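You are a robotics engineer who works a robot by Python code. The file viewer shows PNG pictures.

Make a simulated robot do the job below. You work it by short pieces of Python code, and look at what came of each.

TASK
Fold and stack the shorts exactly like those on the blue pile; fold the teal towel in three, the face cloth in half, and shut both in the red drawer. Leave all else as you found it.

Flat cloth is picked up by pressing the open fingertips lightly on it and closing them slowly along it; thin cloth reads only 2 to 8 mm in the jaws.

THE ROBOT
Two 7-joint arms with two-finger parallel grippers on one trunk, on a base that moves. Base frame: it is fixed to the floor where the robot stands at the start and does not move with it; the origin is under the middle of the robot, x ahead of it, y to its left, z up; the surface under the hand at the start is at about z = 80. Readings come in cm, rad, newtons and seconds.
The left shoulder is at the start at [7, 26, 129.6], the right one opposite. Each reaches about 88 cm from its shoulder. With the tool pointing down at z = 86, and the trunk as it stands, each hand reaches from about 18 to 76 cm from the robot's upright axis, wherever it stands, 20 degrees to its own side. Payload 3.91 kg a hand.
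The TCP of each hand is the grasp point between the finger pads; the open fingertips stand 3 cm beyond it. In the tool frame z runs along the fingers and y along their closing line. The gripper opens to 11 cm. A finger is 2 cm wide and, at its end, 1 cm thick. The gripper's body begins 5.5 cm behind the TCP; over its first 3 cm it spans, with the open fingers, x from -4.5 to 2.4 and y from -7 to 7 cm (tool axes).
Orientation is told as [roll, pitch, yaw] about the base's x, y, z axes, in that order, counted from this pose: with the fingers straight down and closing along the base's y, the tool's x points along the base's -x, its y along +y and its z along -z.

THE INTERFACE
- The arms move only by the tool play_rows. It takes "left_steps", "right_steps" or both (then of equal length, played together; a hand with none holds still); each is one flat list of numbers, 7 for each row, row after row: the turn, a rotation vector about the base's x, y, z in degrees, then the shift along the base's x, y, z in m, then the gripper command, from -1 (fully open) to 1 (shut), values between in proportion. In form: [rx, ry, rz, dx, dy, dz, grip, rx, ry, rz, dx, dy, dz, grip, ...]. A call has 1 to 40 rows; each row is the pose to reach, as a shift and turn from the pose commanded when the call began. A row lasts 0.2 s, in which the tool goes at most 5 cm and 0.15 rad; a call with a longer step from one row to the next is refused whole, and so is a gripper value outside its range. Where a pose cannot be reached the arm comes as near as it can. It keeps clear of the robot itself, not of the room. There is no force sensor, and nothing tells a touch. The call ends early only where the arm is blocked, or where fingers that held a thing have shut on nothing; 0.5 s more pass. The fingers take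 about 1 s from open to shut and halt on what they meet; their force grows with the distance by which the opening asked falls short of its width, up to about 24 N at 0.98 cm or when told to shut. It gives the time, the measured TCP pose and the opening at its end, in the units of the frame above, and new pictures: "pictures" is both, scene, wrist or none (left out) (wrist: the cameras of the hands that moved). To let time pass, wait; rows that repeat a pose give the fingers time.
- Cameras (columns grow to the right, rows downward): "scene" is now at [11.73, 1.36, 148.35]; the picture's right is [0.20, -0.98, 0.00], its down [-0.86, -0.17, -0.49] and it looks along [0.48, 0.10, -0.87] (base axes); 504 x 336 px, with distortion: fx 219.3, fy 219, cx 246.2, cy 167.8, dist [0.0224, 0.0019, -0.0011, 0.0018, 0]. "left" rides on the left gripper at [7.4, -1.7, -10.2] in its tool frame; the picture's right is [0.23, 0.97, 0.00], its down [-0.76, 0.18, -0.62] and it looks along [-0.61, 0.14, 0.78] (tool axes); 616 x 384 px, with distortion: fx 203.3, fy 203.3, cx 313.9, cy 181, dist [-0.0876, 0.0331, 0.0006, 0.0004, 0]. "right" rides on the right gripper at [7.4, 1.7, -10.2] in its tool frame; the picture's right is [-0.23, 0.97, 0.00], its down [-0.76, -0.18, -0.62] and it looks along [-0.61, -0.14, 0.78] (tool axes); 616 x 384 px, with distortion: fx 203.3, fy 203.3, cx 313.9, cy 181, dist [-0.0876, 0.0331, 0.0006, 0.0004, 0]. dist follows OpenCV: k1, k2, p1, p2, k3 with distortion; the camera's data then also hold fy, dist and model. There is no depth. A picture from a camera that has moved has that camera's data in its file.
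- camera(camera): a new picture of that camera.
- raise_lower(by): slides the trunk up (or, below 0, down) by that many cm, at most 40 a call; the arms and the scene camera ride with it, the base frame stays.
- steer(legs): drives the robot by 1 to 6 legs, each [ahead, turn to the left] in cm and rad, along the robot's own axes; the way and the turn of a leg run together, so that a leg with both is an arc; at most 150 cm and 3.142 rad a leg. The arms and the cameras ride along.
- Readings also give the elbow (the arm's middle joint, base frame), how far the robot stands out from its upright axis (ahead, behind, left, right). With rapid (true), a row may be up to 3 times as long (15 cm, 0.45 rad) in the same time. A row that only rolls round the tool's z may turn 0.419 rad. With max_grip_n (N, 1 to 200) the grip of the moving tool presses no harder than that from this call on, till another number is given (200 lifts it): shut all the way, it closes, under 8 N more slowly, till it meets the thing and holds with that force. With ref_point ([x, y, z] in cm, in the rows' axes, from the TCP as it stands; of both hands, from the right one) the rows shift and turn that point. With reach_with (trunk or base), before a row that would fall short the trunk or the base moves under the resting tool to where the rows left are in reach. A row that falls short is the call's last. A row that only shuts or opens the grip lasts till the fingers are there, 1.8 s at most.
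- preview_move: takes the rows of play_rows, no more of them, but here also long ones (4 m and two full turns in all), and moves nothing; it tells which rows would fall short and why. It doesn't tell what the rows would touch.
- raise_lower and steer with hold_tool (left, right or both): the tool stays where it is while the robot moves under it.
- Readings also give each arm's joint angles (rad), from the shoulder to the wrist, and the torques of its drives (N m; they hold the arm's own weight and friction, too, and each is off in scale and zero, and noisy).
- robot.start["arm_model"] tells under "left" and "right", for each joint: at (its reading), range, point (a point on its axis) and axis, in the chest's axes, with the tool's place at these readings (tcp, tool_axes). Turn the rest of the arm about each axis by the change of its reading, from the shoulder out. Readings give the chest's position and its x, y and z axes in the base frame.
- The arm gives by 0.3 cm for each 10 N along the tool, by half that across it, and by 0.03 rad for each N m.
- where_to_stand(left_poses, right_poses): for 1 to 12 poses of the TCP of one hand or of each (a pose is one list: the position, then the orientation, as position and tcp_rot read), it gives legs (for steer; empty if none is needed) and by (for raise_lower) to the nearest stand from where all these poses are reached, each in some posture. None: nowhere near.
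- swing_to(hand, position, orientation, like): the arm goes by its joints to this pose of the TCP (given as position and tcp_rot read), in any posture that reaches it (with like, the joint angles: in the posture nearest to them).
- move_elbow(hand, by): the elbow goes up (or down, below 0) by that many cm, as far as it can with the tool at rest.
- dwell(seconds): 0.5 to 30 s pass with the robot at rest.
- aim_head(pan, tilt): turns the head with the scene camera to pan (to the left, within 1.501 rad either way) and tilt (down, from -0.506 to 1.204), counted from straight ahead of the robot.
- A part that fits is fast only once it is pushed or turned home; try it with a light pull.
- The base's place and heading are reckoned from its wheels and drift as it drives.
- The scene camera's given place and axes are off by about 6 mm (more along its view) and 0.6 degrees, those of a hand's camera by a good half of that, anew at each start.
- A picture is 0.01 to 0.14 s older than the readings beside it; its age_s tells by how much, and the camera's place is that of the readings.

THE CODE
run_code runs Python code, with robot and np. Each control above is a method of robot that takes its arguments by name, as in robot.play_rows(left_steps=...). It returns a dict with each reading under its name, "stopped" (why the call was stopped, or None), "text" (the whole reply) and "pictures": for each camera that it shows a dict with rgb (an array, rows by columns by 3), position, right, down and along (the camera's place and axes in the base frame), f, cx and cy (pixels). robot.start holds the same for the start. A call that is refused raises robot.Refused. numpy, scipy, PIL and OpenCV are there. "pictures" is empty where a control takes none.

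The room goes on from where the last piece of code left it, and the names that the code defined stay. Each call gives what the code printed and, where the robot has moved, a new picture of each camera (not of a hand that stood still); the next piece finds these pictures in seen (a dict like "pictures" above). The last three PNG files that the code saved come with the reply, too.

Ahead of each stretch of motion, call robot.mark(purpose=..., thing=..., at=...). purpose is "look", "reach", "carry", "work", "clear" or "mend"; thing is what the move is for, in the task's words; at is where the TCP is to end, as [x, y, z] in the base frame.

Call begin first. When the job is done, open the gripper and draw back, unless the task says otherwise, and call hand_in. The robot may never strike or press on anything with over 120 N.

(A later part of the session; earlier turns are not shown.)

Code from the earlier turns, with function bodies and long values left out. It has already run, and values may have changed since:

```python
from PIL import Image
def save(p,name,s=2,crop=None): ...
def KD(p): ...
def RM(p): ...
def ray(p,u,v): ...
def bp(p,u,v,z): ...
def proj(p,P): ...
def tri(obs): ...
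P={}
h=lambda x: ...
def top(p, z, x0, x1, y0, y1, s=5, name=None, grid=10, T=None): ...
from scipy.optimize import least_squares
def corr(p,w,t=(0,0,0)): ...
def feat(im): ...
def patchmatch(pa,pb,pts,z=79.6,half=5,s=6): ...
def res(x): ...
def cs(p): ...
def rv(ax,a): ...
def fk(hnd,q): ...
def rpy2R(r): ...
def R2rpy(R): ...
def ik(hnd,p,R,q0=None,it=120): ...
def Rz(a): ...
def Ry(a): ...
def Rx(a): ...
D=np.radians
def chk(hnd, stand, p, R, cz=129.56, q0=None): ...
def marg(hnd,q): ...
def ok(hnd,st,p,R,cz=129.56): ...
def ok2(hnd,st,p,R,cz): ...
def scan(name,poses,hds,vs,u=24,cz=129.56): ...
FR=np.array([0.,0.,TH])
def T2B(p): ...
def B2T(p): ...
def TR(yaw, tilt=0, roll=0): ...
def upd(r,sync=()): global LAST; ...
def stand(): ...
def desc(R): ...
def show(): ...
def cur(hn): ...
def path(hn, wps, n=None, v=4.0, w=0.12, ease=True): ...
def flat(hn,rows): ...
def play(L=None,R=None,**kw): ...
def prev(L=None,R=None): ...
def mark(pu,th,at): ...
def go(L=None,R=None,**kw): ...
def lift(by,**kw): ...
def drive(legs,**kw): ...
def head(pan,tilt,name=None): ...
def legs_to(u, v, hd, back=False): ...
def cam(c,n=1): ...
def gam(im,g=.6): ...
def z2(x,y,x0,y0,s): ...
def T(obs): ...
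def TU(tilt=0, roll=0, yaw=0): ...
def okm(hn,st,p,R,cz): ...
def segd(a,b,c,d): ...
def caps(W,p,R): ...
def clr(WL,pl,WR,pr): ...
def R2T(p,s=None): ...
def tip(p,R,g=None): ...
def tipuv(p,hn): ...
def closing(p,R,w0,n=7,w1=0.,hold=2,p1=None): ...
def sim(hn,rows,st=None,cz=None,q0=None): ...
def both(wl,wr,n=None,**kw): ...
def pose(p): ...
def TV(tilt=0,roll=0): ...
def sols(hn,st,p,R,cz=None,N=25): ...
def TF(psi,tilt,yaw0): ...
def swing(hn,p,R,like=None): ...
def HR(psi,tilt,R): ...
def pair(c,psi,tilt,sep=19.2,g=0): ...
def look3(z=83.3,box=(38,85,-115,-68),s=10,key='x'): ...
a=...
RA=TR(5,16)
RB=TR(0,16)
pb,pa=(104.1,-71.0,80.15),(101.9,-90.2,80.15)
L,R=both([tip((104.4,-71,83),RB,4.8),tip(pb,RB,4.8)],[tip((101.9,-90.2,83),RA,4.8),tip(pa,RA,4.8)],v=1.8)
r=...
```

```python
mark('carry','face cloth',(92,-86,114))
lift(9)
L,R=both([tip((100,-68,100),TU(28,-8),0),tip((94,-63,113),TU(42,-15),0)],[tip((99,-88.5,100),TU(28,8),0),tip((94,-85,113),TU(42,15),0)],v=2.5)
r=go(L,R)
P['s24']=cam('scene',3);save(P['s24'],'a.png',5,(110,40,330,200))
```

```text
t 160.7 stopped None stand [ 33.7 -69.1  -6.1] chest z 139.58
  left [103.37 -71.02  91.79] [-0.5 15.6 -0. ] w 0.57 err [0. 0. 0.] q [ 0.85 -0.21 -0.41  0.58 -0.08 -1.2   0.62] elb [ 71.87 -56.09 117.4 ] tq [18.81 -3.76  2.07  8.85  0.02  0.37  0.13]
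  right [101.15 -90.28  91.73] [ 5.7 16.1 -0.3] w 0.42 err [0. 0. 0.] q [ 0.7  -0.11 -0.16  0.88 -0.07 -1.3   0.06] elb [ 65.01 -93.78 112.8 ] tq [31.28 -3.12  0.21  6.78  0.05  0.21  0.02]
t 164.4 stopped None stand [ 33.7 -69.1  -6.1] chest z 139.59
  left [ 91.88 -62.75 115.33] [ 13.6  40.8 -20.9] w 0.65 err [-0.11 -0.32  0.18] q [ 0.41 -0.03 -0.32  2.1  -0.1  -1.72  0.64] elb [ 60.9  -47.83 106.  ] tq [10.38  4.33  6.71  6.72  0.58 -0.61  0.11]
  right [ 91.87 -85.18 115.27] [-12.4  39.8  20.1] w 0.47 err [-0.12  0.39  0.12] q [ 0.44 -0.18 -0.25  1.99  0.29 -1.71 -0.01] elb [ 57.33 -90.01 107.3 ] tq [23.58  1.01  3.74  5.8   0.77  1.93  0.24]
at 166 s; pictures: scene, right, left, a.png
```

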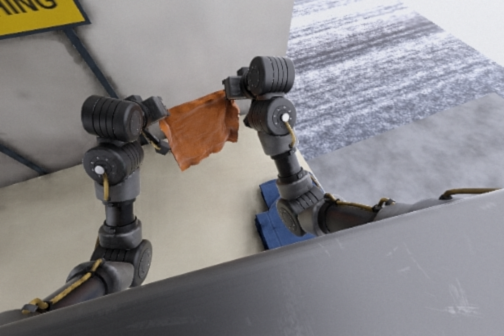

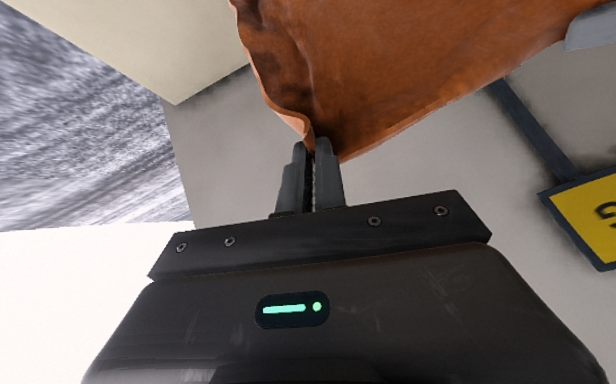

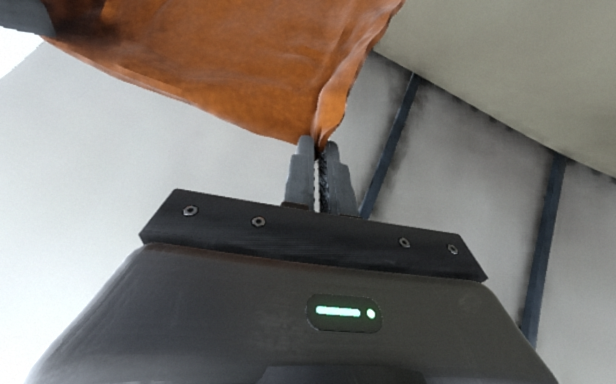

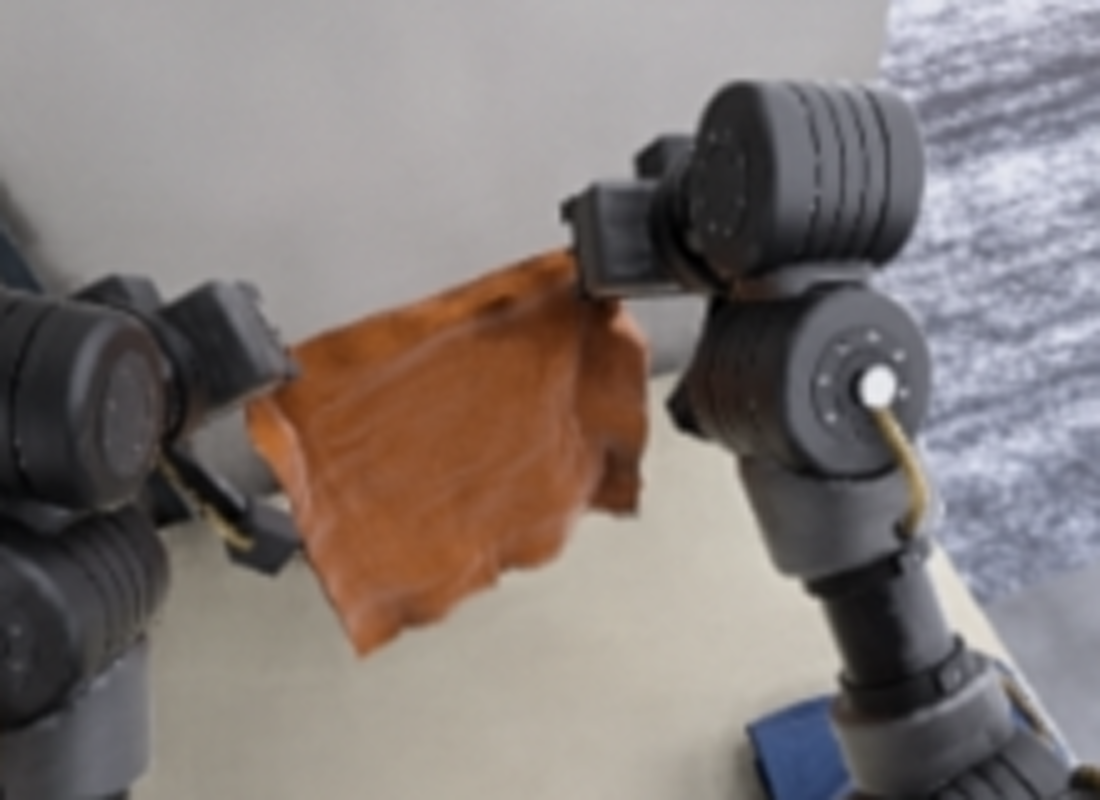

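```python
L,R=both([tip((87,-64,114),TU(45,-15),0)],[tip((86,-84,114),TU(45,15),0)],v=2.5)
r=go(L,R)
print('wood corner');T([(cs(P['s0']),h(331),h(303)),(P['s6'],h(165),h(263))])
print('green pile near right top');T([(cs(P['s0']),h(313),h(229)),(P['s6'],h(165),h(194))])
print('green pile near left top');T([(cs(P['s0']),h(215),h(179)),(P['s6'],h(97),h(143))])
print('left leg foot',B2T(bp(P['l0'],339,86,0)),'wood leg foot',B2T(bp(P['l0'],378,92,0)))
print('handle');T([(P['l0'],h(365),h(90)),(P['r0'],h(835),h(260))]);T([(P['l0'],h(586),h(212)),(P['r0'],h(1010),h(282))])
T([(P['l0'],h(352),h(147)),(P['r0'],h(828),h(275))]);T([(P['l0'],h(566),h(261)),(P['r0'],h(985),h(323))])
```

```text
t 167.9 stopped None stand [ 33.7 -69.1  -6.1] chest z 139.59
  left [ 84.82 -63.43 116.15] [ 14.9  43.2 -21. ] w 0.55 err [-0.06  0.02  0.1 ] q [ 0.37  0.08 -0.51  2.32 -0.2  -1.84  0.94] elb [ 59.8  -43.87 105.3 ] tq [ 9.53 -1.21  3.3   5.92  0.23  0.69  0.16]
  right [ 83.81 -84.51 116.12] [-14.4  42.6  20.9] w 0.42 err [-0.07  0.03  0.07] q [ 0.33 -0.01 -0.44  2.29  0.22 -1.78  0.28] elb [ 52.96 -95.26 104.7 ] tq [18.58 -3.6   1.15  4.4   0.13  0.88  0.  ]
wood corner
[34.64 54.67 79.35] [array([-0. , -0.1]), array([0., 0.])]
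green pile near right top
[45.06 66.14 83.64] [array([-0.2, -0.7]), array([0.2, 0.6])]
green pile near left top
[43.77 89.11 86.12] [array([0.2, 0.6]), array([-0.2, -0.5])]
left leg foot [44.44 42.23  0.  ] wood leg foot [37.13 58.53  0.  ]
handle
[40.29  9.97 69.13] [array([ 0.1, -0.2]), array([-0. ,  0.2])]
[40.47 23.39 68.48] [array([-0.8,  1.3]), array([ 0.6, -1.3])]
[42.39 10.08 69.33] [array([ 3.2, -8.9]), array([-1.2,  8. ])]
[43.98 23.82 68.5 ] [array([-0.1,  0.2]), array([ 0.1, -0.2])]
at 168 s; pictures: scene, right, left
```

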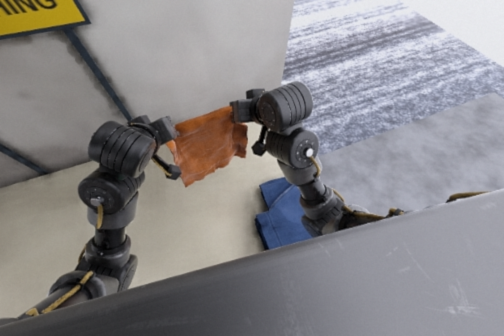

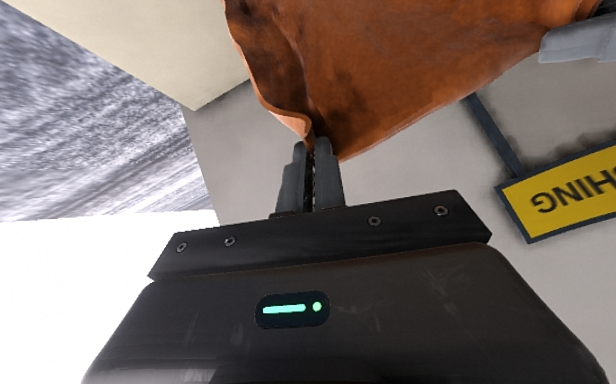

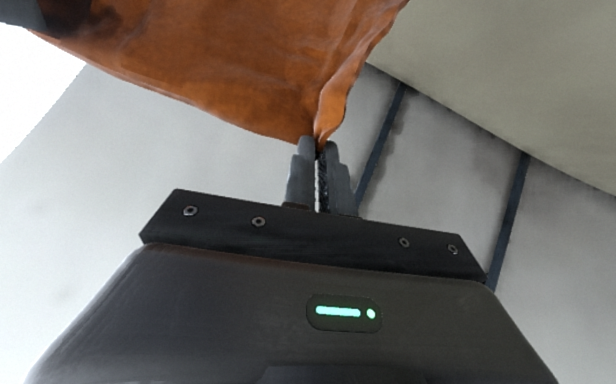

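```python
mark('carry','face cloth',(74,-25,116))
r=drive([[-14,0.5],[0,D(65)],[75,0],[0,D(-105)]]);print(r['text'][-60:])
p=head(0.15,1.1,'s25');P['s25']=cam('scene',3)
top(P['s25'],80,30,125,-60,60,8,'a.png',T=T2B,grid=10)
```

```text
t 181.9 stopped None stand [ 25.5   2.4 -17.3] chest z 139.59
  left [ 76.53  -2.41 116.12] [  3.8  43.4 -21.1] w 0.49 err [0. 0. 0.] q [ 0.37  0.09 -0.51  2.32 -0.2  -1.83  0.95] elb [ 55.8   21.71 105.3 ] tq [ 9.15 -0.52  3.65  6.18  0.28  0.74  0.07]
  right [ 71.36 -22.85 116.16] [-26.   42.9  20.8] w 0.42 err [0. 0. 0.] q [ 0.33 -0.   -0.45  2.29  0.21 -1.77  0.31] elb [ 39.06 -27.79 104.7 ] tq [18.14 -2.95  1.36  4.52  0.02  0.89  0.02]
0.0005], [0.0, 0.0006, 1.0]]
head pan, tilt: [-0.251, 1.052]
at 184 s; pictures: scene, right, left, a.png
```

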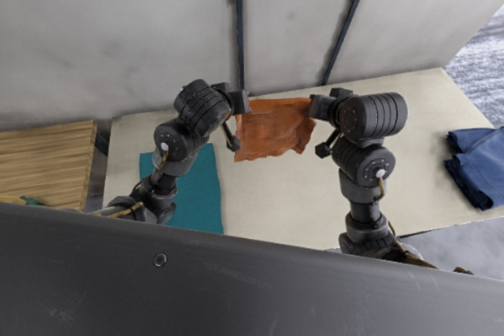

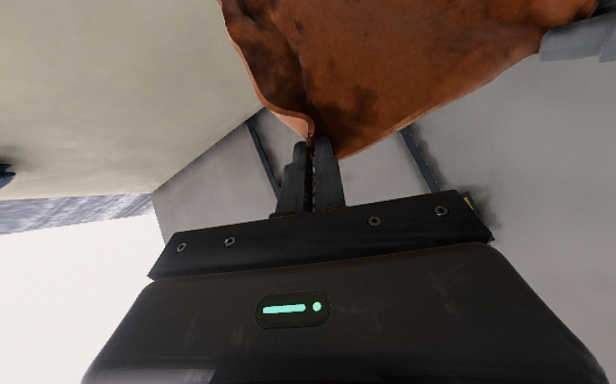

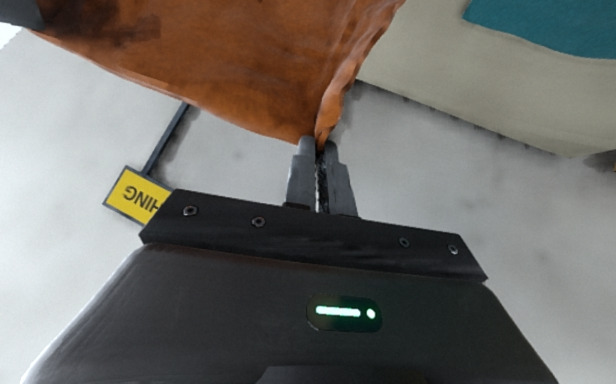

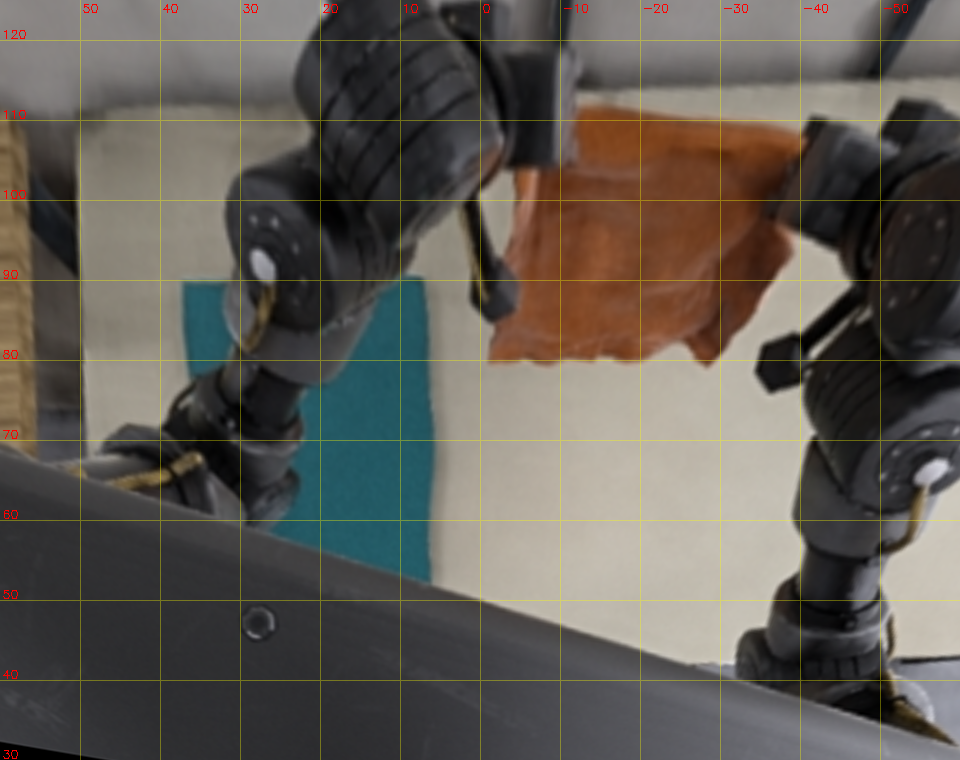

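```python
p1=cs(P['s1'])
REF={k:B2T(bp(p1,h(a),h(b),80))[:2] for k,(a,b) in dict(fl=(197,264),fr=(762,169),nr=(997,340),nl=(117,577)).items()};print(REF)
REF=dict(fl=(114.3,47.6),fr=(114.3,-112.4),nr=(42.3,-112.4),nl=(42.3,47.6))
def register(p,pts,edge=()):
    global FR
    Bp={k:bp(p,*uv,80) for k,uv in pts.items()};E=[(ax,val,bp(p,*uv,80)) for ax,val,uv in edge]
    def f(x):
        g=lambda b:(b-[x[0],x[1],0])@Rz(x[2])
        return np.r_[np.ravel([g(b)[:2]-REF[k] for k,b in Bp.items()]),[g(b)[ax]-val for ax,val,b in E]]
    o=least_squares(f,FR);FR=o.x;print('FR',FR,np.degrees(FR[2]),o.fun,'stand',stand()[:2],np.degrees(stand()[2]))
pp=P['s25']
E=[(0,42.3,proj(pp,T2B([42.8,-55,80]))[0]),(0,42.3,proj(pp,T2B([42.0,-28,80]))[0]),(1,47.6,proj(pp,T2B([72,49.4,80]))[0])]
register(pp,dict(fl=proj(pp,T2B([111.3,50.6,80]))[0],fr=(443,68)),E)
top(P['s25'],80,30,125,-125,60,6,'a.png',T=T2B,grid=10);show()
```

```text
{'fl': array([114.41,  47.29]), 'fr': array([ 113.62, -113.46]), 'nr': array([  42.34, -112.53]), 'nl': array([42.55, 47.17])}
FR [-1.4   0.08 -0.29] -16.764910033151008 [-0.25  0.14 -0.29 -0.2   0.28  0.25  0.06] stand (np.float64(26.964265624151427), np.float64(2.0096316349608436)) -18.930360603499278
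t 183.8 stopped None stand [ 27.    2.  -18.9] chest z 139.59
  left [ 77.82  -4.32 116.09] [  2.2  43.4 -21. ] w 0.49 err [ 0.03 -0.06 -0.03] q [ 0.37  0.09 -0.51  2.32 -0.21 -1.83  0.95] elb [ 57.76  20.44 105.3 ] tq [ 9.14 -0.67  3.82  6.11  0.27  0.76  0.11]
  right [ 72.09 -24.57 116.11] [-27.6  42.9  20.8] w 0.42 err [ 0.05 -0.03 -0.05] q [ 0.33 -0.   -0.45  2.29  0.21 -1.77  0.31] elb [ 39.62 -28.57 104.7 ] tq [17.87 -3.24  1.24  4.5   0.08  0.91  0.03]
at 184 s; pictures: a.png
```

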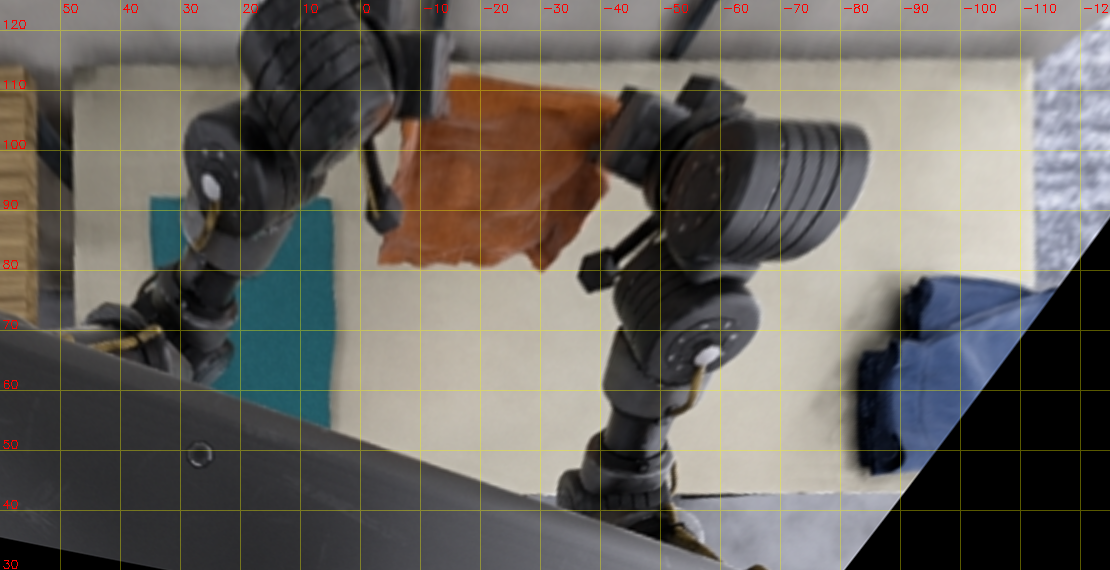

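```python
def two(u,z,tilt,roll,vc=-17,sep=20.2,g=0,yaw=0):
    d=Rz(D(yaw))@[0,sep/2,0];c=np.array([u,vc,z])
    return tip(c+d,Rz(D(yaw))@TU(tilt,-roll),g),tip(c-d,Rz(D(yaw))@TU(tilt,roll),g)
def seq(w,**kw): return both([x[0] for x in w],[x[1] for x in w],**kw)
for ue in (54,57,60):
  for tl in (15,28):
    L,R=seq([two(ue+32,109,42,15),two(ue+29,103,40,15),two(ue+19,93,34,15),two(ue+8,85,tl,15),two(ue,81.3,tl,15)],v=2.5)
    print(ue,tl,len(L),prev(L,R)[:200])
```

```text
54 15 27 right hand would fall short: row 6, 7, 8, 9, 10, 11, 12, 13, 14, 15, 16, 17, 18, 19, 20, 25, 26, 27 (row 6: the arm would meet the robot's body; short by 0.7 cm and 0.017 rad; another posture of the a
54 28 27 right hand would fall short: row 6, 7, 8, 9, 10, 11, 12, 13, 14, 15, 16, 17, 18, 19, 20, 21, 22, 23, 24, 25, 26, 27 (row 6: the arm would meet the robot's body; short by 0.8 cm and 0.017 rad; another 
57 15 28 right hand would fall short: row 6, 7, 8, 9, 10, 11, 12, 13, 14, 15, 16, 17, 18, 19, 20, 21, 22, 23, 24, 25, 26, 27, 28 (row 6: the arm would meet the robot's body; short by 1.8 cm and 0.035 rad; anot
57 28 28 right hand would fall short: row 6, 7, 8, 9, 10, 11, 12, 13, 14, 15, 16, 17, 18, 19, 20, 21, 22, 23, 24, 25, 26, 27, 28 (row 6: the arm would meet the robot's body; short by 1.8 cm and 0.035 rad; anot
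60 15 29 right hand would fall short: row 5, 6, 7, 8, 9, 10, 11, 12, 13, 14, 15, 16, 17, 18, 19, 20, 21, 22, 23, 24, 25, 26, 27, 28, 29 (row 5: the arm would meet the robot's body; short by 0.8 cm and 0.017 ra
60 28 30 right hand would fall short: row 5, 6, 7, 8, 9, 10, 11, 12, 13, 14, 15, 16, 17, 18, 19, 20, 21, 22, 23, 24, 25, 26, 27, 28, 29, 30 (row 5: the arm would meet the robot's body; short by 1.1 cm and 0.01
at 184 s; pictures: scene
```

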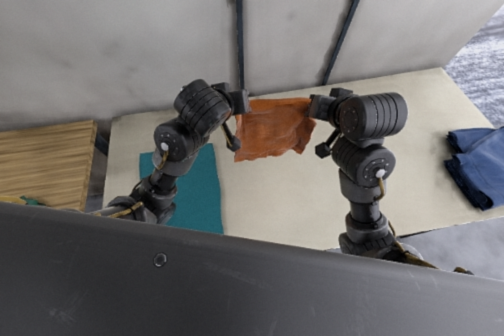

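```python
def twoR(f,z,tilt,roll,lat=-9,sep=20.2,g=0,hd=None):
    s=stand();hd=s[2] if hd is None else hd;c=R2T((f,lat,z));d=Rz(hd)@[0,sep/2,0]
    return tip(c+d,Rz(hd)@TU(tilt,-roll),g),tip(c-d,Rz(hd)@TU(tilt,roll),g)
for fe in (30,33):
  for tl in (15,28):
    L,R=seq([twoR(fe+31,109,42,15),twoR(fe+29,103,40,15),twoR(fe+19,93,34,15),twoR(fe+8,85,tl,15),twoR(fe,81.3,tl,15)],v=2.5)
    print(fe,tl,len(L),prev(L,R)[:200],L[-1][0],R[-1][0])
```

```text
30 15 27 right hand would fall short: row 10, 11, 12, 13, 14, 15, 16, 17, 18, 19, 20, 21, 23, 24, 25, 26, 27 (row 10: the arm would meet the robot's body; short by 1.1 cm and 0.0 rad; another posture of the ar [55.21 -5.72 84.1 ] [ 48.17 -26.25  84.1 ]
30 28 27 right hand would fall short: row 10, 11, 12, 13, 14, 15, 16, 17, 18, 19, 20, 21, 22, 23, 24, 25, 26, 27 (row 10: the arm would meet the robot's body; short by 1.1 cm and 0.0 rad; another posture of th [54.59 -5.58 83.86] [ 47.59 -25.98  83.86]
33 15 28 right hand would fall short: row 10, 11, 12, 13, 14, 15, 16, 17, 18, 19, 20, 21, 22, 24, 25, 26, 27, 28 (row 10: the arm would meet the robot's body; short by 1.2 cm and 0.0 rad; another posture of th [58.05 -6.69 84.1 ] [ 51.01 -27.22  84.1 ]
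33 28 28 right hand would fall short: row 10, 11, 12, 13, 14, 15, 16, 17, 18, 19, 20, 21, 22, 23, 24, 25, 26, 27, 28 (row 10: the arm would meet the robot's body; short by 1.6 cm and 0.0 rad; another posture o [57.43 -6.55 83.86] [ 50.43 -26.95  83.86]
at 184 s; pictures: scene
```

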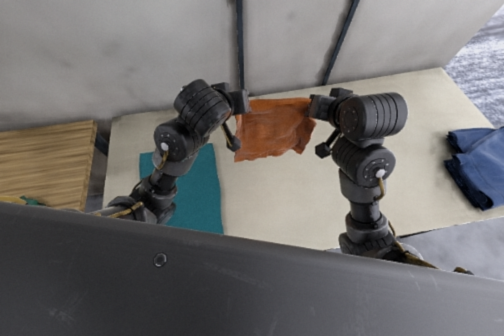

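```python
for fe in (30,):
 for ro in (5,0):
  for tl in (15,25):
    L,R=seq([twoR(fe+31,109,42,ro+3),twoR(fe+29,103,40,ro),twoR(fe+19,93,34,ro),twoR(fe+8,85,tl,ro),twoR(fe,81.3,tl,ro)],v=2.5)
    print(fe,ro,tl,len(L),prev(L,R)[:200])
for ue in (55,):
 for ro in (0,):
  for tl in (15,25):
    L,R=seq([two(ue+31,109,42,ro+3,-19),two(ue+29,103,40,ro,-19),two(ue+19,93,34,ro,-19),two(ue+8,85,tl,ro,-19),two(ue,81.3,tl,ro,-19)],v=2.5)
    print(ue,ro,tl,len(L),prev(L,R)[:200])
```

```text
30 5 15 27 every row is in reach
30 5 25 27 every row is in reach
30 0 15 27 every row is in reach
30 0 25 27 every row is in reach
55 0 15 27 right hand would fall short: row 8, 9, 10, 11, 12, 13, 14, 15, 16, 17, 18, 19 (row 8: the arm would meet the robot's body; short by 1.6 cm and 0.017 rad; another posture of the arm reaches the last po
55 0 25 27 right hand would fall short: row 8, 9, 10, 11, 12, 13, 14, 15, 16, 17, 18, 19, 20, 21, 22, 23, 24, 25, 26, 27 (row 8: the arm would meet the robot's body; short by 1.7 cm and 0.017 rad; another postur
at 184 s; pictures: scene
```

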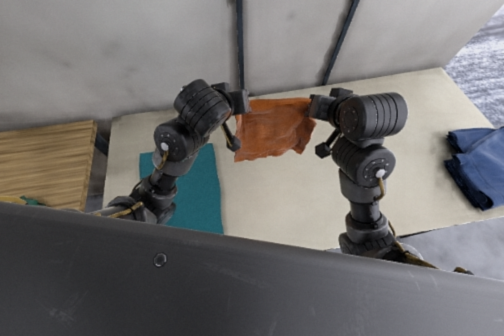

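```python
fe,ro,tl=31,4,25
L,R=seq([twoR(fe+32,109,42,ro+3),twoR(fe+30,103,40,ro),twoR(fe+19,93,34,ro),twoR(fe+8,85,tl,ro),twoR(fe,81.3,tl,ro)],v=2.5)
mark('carry','face cloth',R[-1][0])
r=go(L,R)
if r: look3(z=80.3,box=(40,95,-48,7),s=9,key='26')
```

```text
t 189.9 stopped None stand [ 27.    2.  -18.9] chest z 139.61
  left [55.49 -6.46 84.04] [-16.8  24.8  -4.7] w 0.49 err [-0.02 -0.05  0.03] q [ 0.48  0.28 -1.74  1.83  0.1  -1.48  1.67] elb [ 60.28  25.59 106.4 ] tq [ 5.38 -0.8   5.11  7.15  0.19 -0.16  0.04]
  right [ 48.82 -25.9   83.98] [-20.8  25.    4.6] w 0.42 err [-0.01 -0.02 -0.03] q [-0.46  0.16 -0.41  2.04  0.36 -1.1   0.08] elb [ 10.3  -25.18 104.7 ] tq [-1.17  0.79  0.69  6.16  0.23  0.37  0.06]
at 190 s; pictures: scene, right, left, a.png
```

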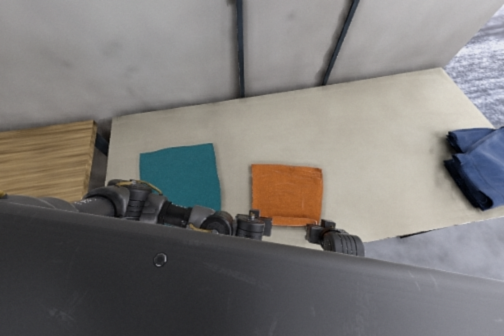

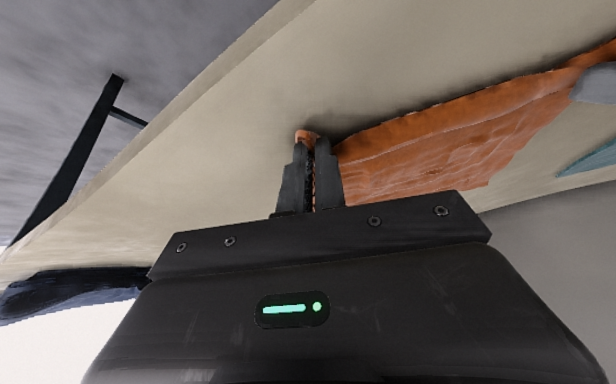

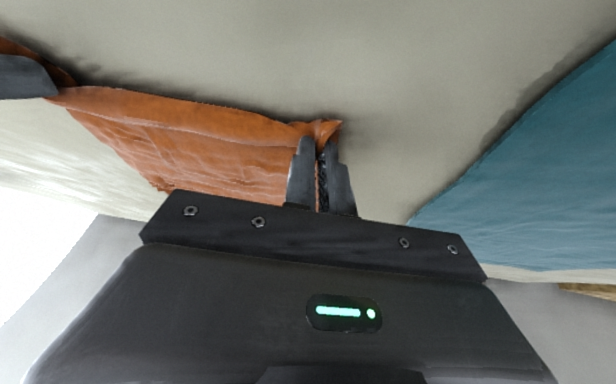

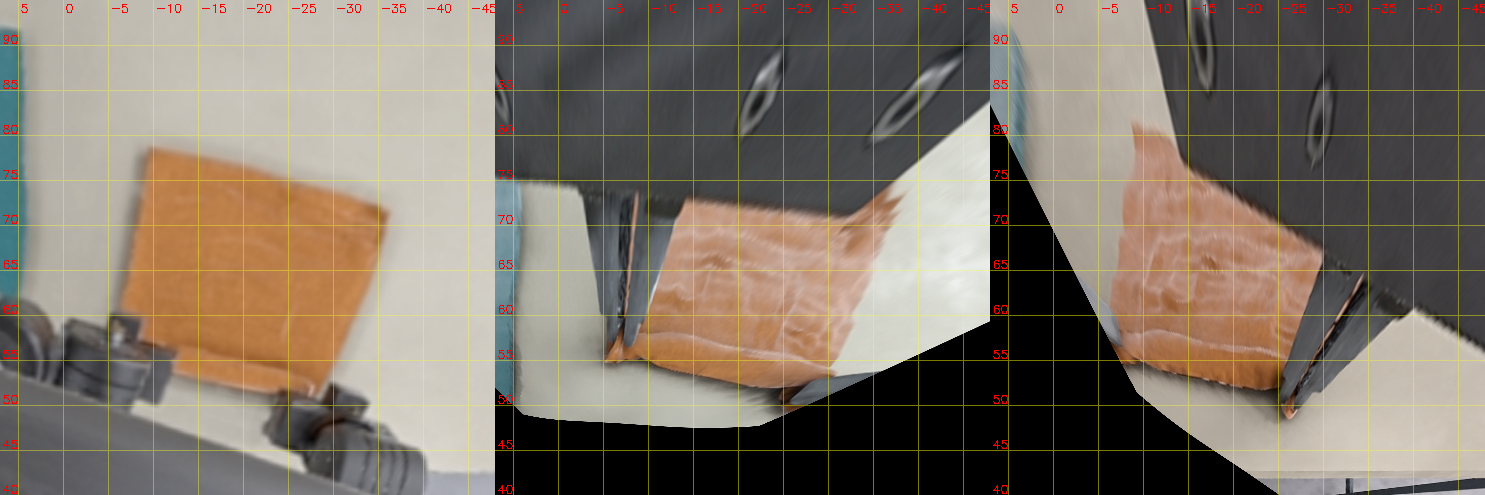

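```python
save(gam(P['l26']['rgb'][30:220,0:380],.8)[::-1,::-1],'a.png',3.5);save(gam(P['r26']['rgb'][20:220,260:616],.8)[::-1,::-1],'b.png',3.5)
```

```text
at 190 s; pictures: a.png, b.png
```

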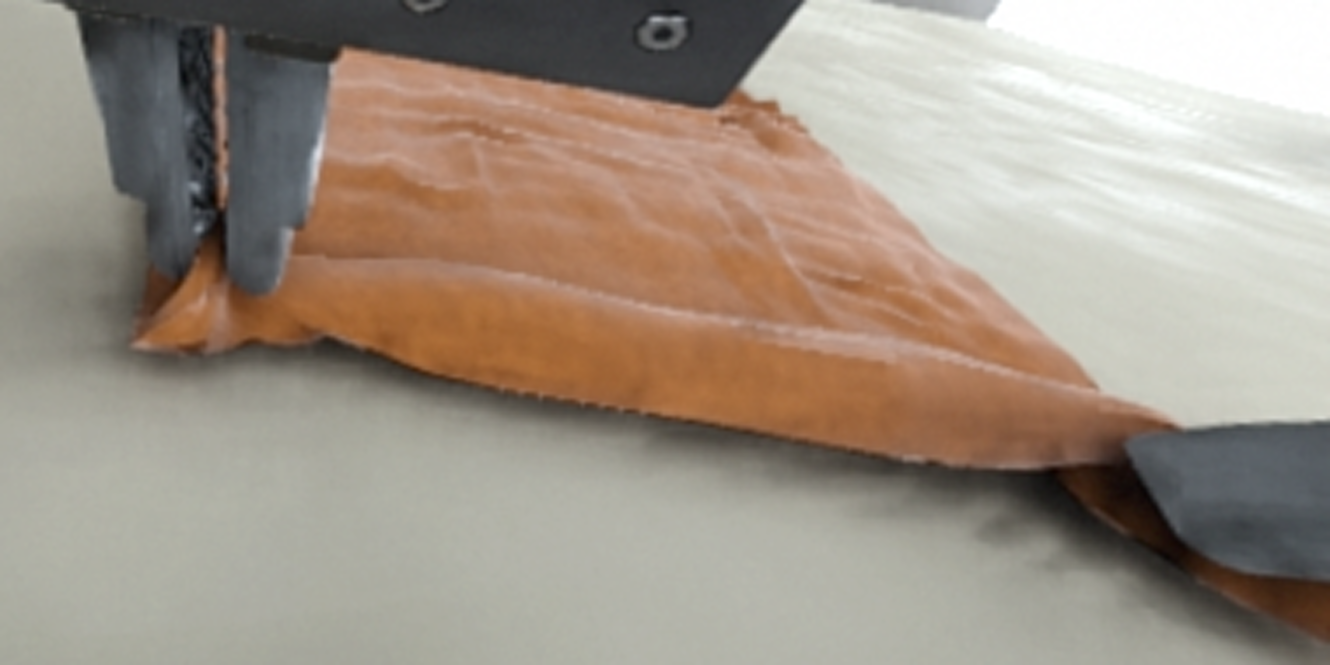

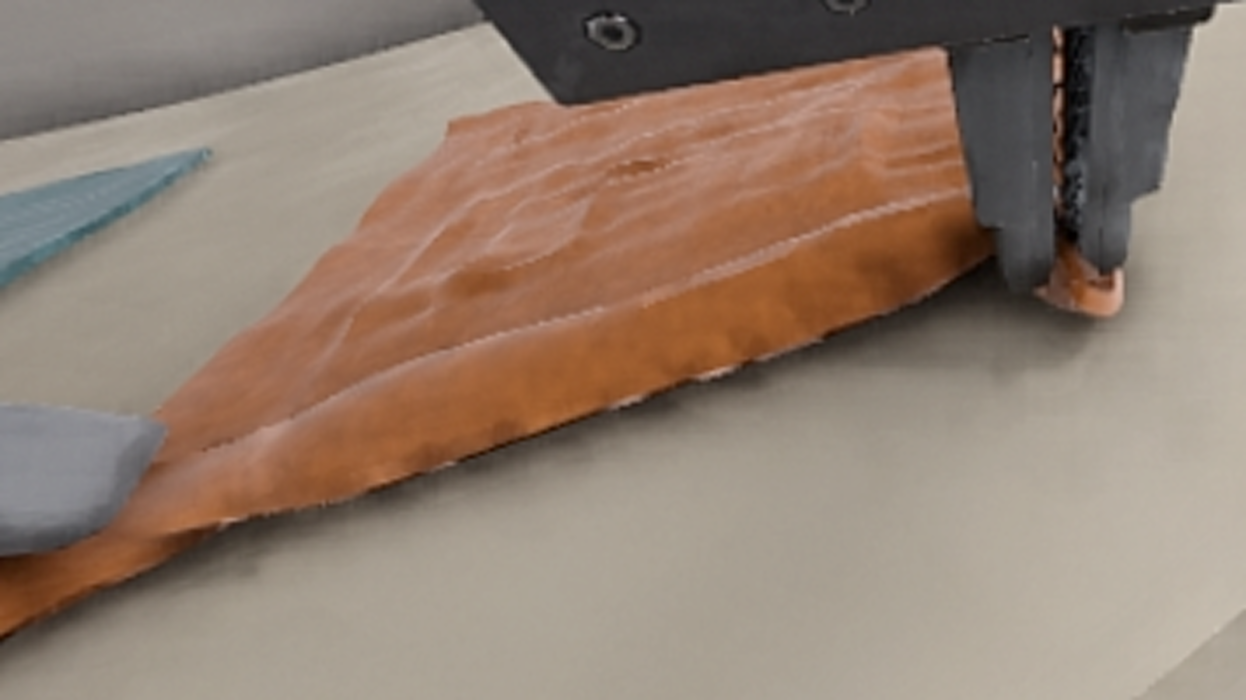

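```python
mark('clear','face cloth',R2T((38,-19,94)))
a,b=twoR(31,81.3,25,4,g=3.5);play([a],[b])
L,R=seq([twoR(31,85,25,2,g=4,sep=21),twoR(36,92,25,0,g=4.5,sep=24,lat=-6)],v=2.5)
r=go(L,R)
look3(z=80.3,box=(40,95,-48,7),s=9,key='27')
```

```text
NOT PLAYED: right hand would fall short: row 5, 6, 7, 8 (row 5: the arm would meet the robot's body; short by 1.2 cm and 0.0 rad; another posture of the arm reaches the last pose; with reach_with the robot looks for a place from which the rows are in reach)
at 191 s; pictures: scene, right, left, a.png
```

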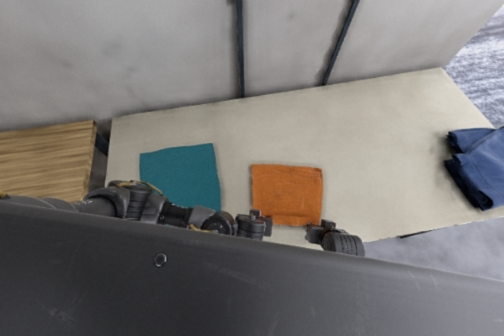

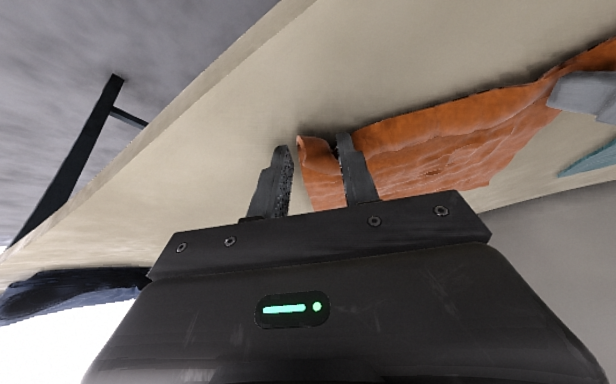

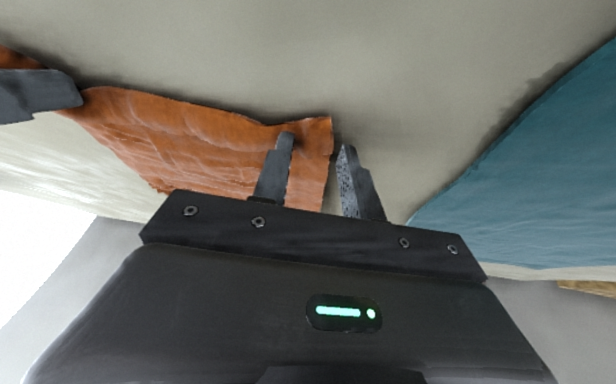

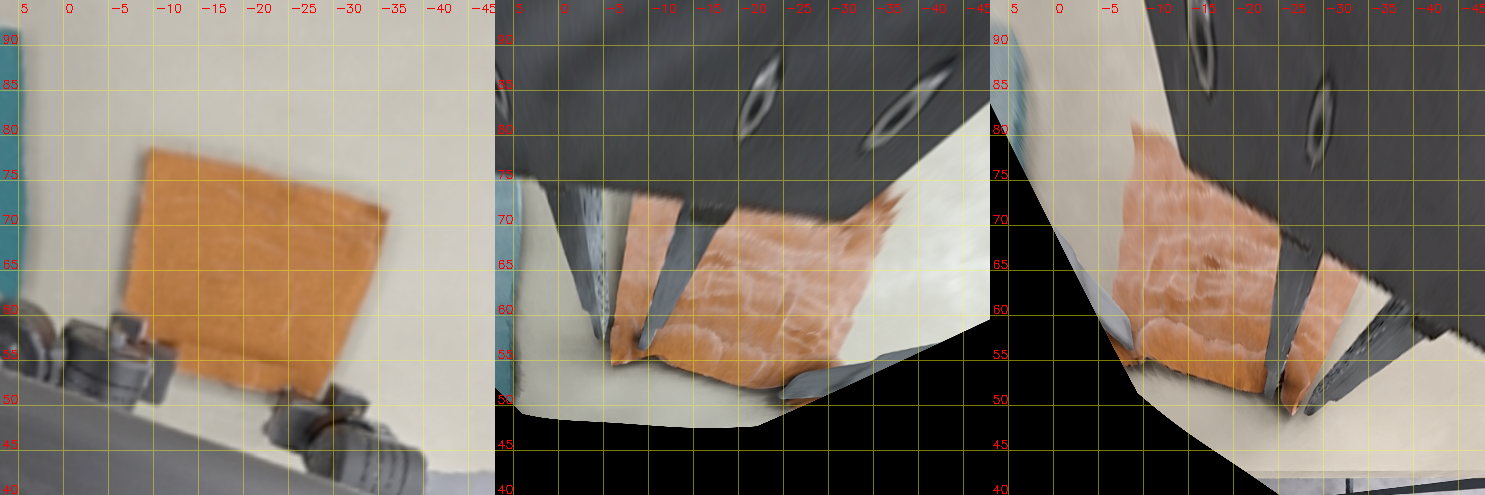

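```python
s=stand();hd=np.degrees(s[2])
for tgt,ro,tl in [((42,-24,95),-8,22),((45,-22,95),-10,15),((40,-26,93),-5,15)]:
    L,R=both([tip(R2T((31.5,1.5,85)),Rz(s[2])@TU(25,0),4),tip(R2T((42,14,93)),Rz(s[2])@TU(20,0),4)],[tip(R2T((31.5,-19.5,85)),Rz(s[2])@TU(24,0),4),tip(R2T(tgt)-[0,0,2],Rz(s[2])@TU(tl,ro),4)],v=3)
    t=prev(L,R);print(t[:200])
    if 'short' not in t: break
r=go(L,R)
look3(z=80.3,box=(40,95,-48,7),s=9,key='27')
```

```text
every row is in reach
t 195.2 stopped None stand [ 27.    2.  -18.9] chest z 139.59
  left [70.24  1.94 95.78] [-19.2  19.9   0. ] w 3.9 err [-0.02 -0.02 -0.04] q [ 0.12  0.29 -0.75  2.12  0.28 -1.76  0.52] elb [ 51.2   30.06 103.3 ] tq [6.35 1.07 3.2  7.64 0.04 0.5  0.18]
  right [ 57.98 -33.66  95.68] [-15.7  21.6  -8.3] w 4.11 err [ 0.01 -0.07 -0.07] q [ 0.17  0.54 -0.87  2.17  0.56 -1.74  0.37] elb [ 26.67 -44.17 106.8 ] tq [13.01  5.19  2.97  5.76  0.23  0.45 -0.01]
at 195 s; pictures: scene, right, left, a.png
```

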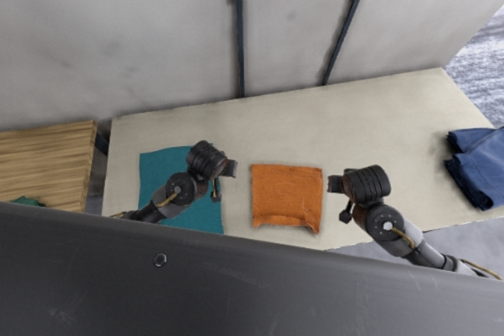

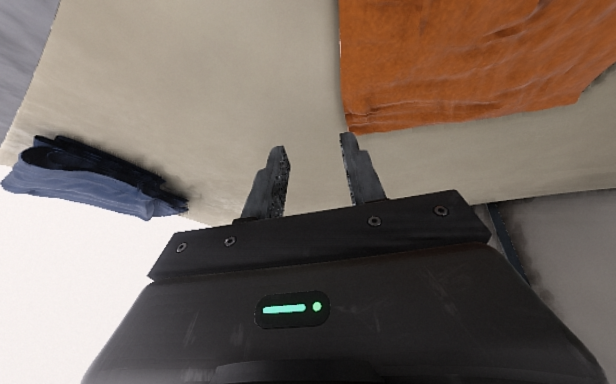

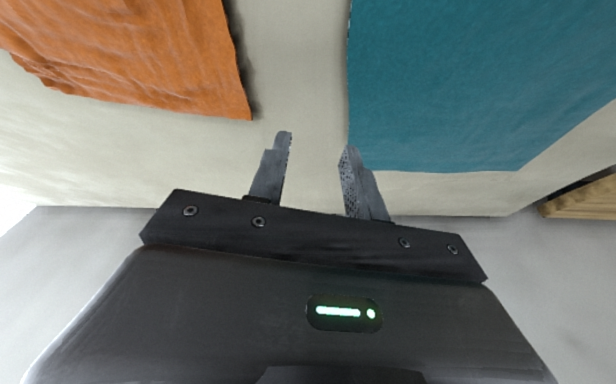

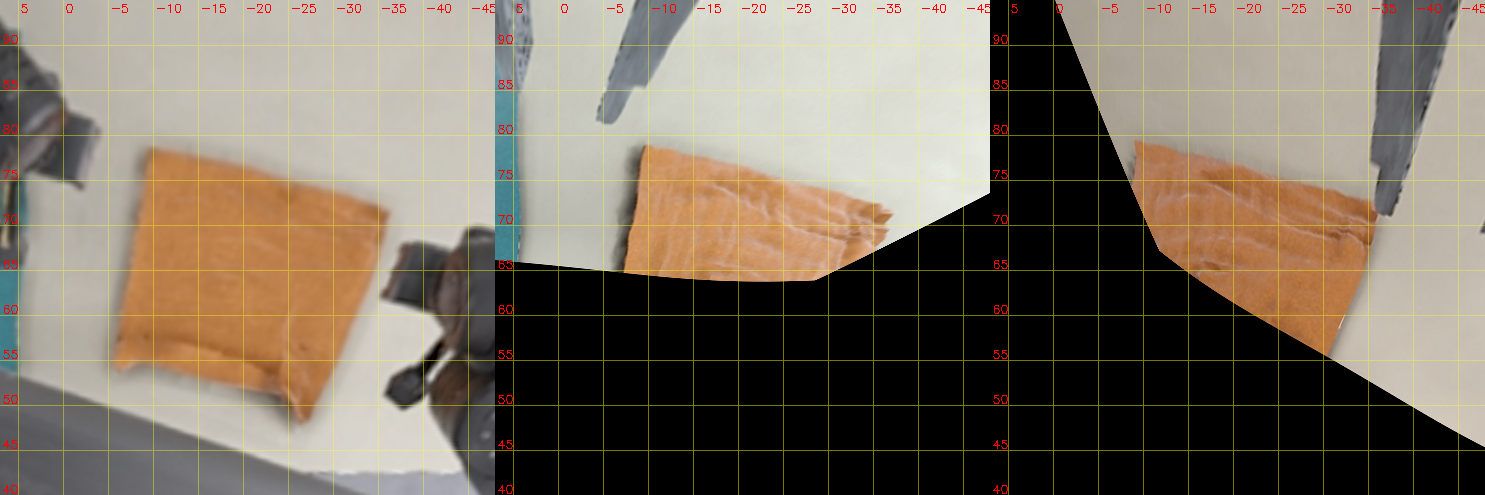

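```python
mark('reach','teal towel',(48,7,88))
r=drive([[0,D(-22)],[-17,0],[0,D(41)]])
p=head(0.0,1.05,'s28');P['s28']=cam('scene',3)
top(P['s28'],80,30,125,-60,60,8,'a.png',T=T2B,grid=10)
```

```text
t 199.9 stopped None stand [13.7 12.7  0. ] chest z 139.59
  left [54.98 27.06 95.84] [-0.1 19.9 -0. ] w 3.9 err [0. 0. 0.] q [ 0.13  0.29 -0.75  2.12  0.28 -1.76  0.52] elb [ 27.86  47.57 103.3 ] tq [5.94 1.42 3.4  8.16 0.05 0.52 0.22]
  right [ 54.87 -10.53  95.74] [ 3.2 21.7 -8.3] w 4.11 err [0. 0. 0.] q [ 0.17  0.55 -0.88  2.17  0.55 -1.74  0.38] elb [ 28.68 -30.72 106.8 ] tq [11.81  4.95  3.08  5.6   0.35  0.42 -0.01]
at 201 s; pictures: scene, right, left, a.png
```

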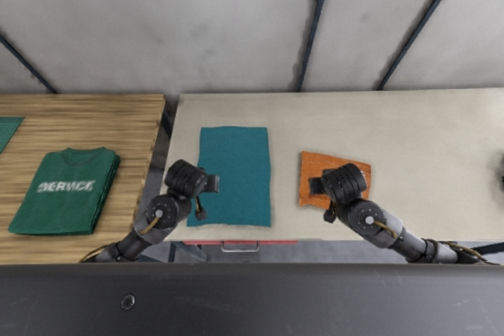

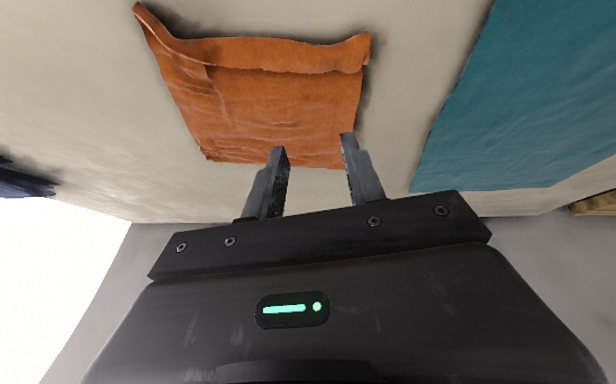

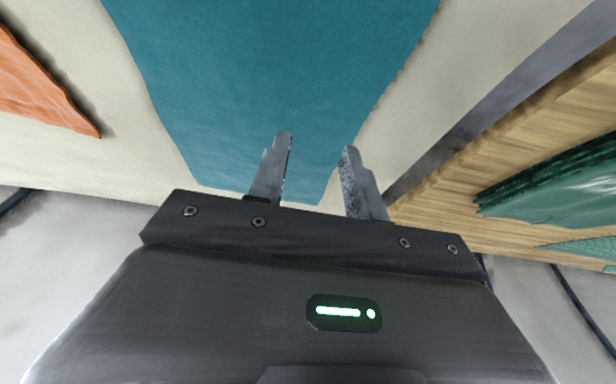

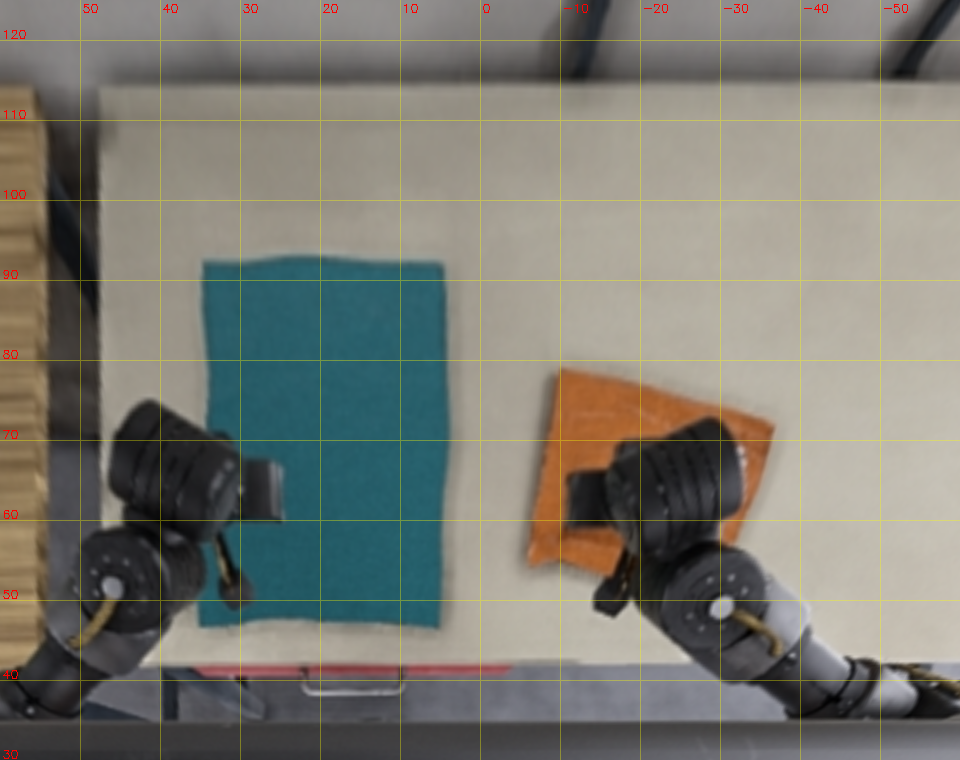

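```python
P['r28']=cam('right',3)
def TT(side,tilt=0,lean=0):
    # closing along u, camera on the outer side; tilt>0: fingertips toward +u; lean>0: fingertips inward
    return Ry(D(-tilt))@TR(-90 if side=='left' else 90,lean)
for ln in (0,6):
  for tl in (0,6):
    L,R=both([tip((48.5,33,86),TT('left',tl+6,ln),4),tip((48.2,33.3,80.2),TT('left',tl,ln),4)],[tip((48.5,6,86),TT('right',tl+6,ln),4),tip((48.2,6.7,80.2),TT('right',tl,ln),4)])
    print(ln,tl,prev(L,R)[:330]);print('  ',sim('left',L)[-1][:2],sim('right',R)[-1][:2])
```

```text
0 0 left hand would fall short: row 7, 8, 9, 10, 11, 12, 13, 14, 15, 16 (row 7: the arm would meet the robot's body; short by 1.0 cm and 0.14 rad; another posture of the arm reaches the last pose; with reach_with the robot looks for a place from which the rows are in reach)
right hand would fall short: row 7, 8, 9, 10, 11, 12, 13, 1
   (array([-0.15,  0.08, -0.29,  1.85,  0.25, -1.69, -1.52]), np.float64(0.0)) (array([ 0.02,  0.03, -0.74,  1.68,  0.3 , -1.69, -1.14]), np.float64(0.0))
0 6 every row is in reach
   (array([-0.2 ,  0.1 , -0.31,  1.89,  0.23, -1.57, -1.47]), np.float64(0.0)) (array([ 0.02,  0.1 , -0.82,  1.73,  0.22, -1.61, -0.96]), np.float64(0.0))
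6 0 every row is in reach
   (array([-0.17, -0.05, -0.13,  1.85,  0.36, -1.68, -1.81]), np.float64(0.0)) (array([-0.06, -0.04, -0.59,  1.71,  0.38, -1.64, -1.36]), np.float64(0.0))
6 6 every row is in reach
   (array([-0.23, -0.08, -0.1 ,  1.9 ,  0.37, -1.56, -1.87]), np.float64(0.0)) (array([-0.08,  0.02, -0.65,  1.77,  0.27, -1.54, -1.21]), np.float64(0.0))
at 201 s; pictures: scene
```

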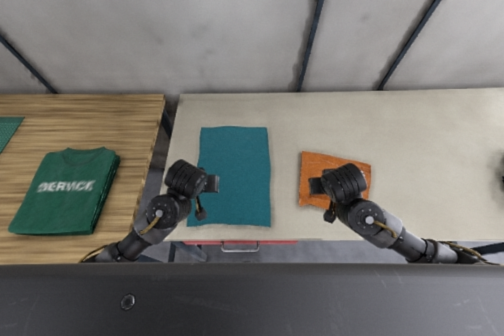

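```python
L,R=both([tip((48.5,33,85),TT('left',10,5),4)],[tip((48.5,6.5,85),TT('right',10,5),4)])
mark('reach','teal towel',(48,6.7,83))
r=go(L,R)
if r: look3(z=80.3,box=(38,70,-2,42),s=10,key='29')
```

```text
t 204.9 stopped None stand [13.7 12.7  0. ] chest z 139.59
  left [48.03 33.29 87.89] [-91.    4.7   9.8] w 3.9 err [ 0.04  0.03 -0.05] q [-0.27 -0.04 -0.11  2.07  0.06 -1.63 -1.55] elb [ 14.01  37.03 102.3 ] tq [ 0.95 -0.83  0.63  8.77 -0.16  0.43  0.18]
  right [48.02  6.3  87.96] [90.8  5.  -9.9] w 4.11 err [0.04 0.06 0.02] q [-0.03  0.13 -0.77  1.94  0.2  -1.64 -0.99] elb [ 22.15 -15.97 101.7 ] tq [ 7.93 -3.26  0.26  6.42  0.06  0.26  0.01]
at 205 s; pictures: scene, right, left, a.png
```

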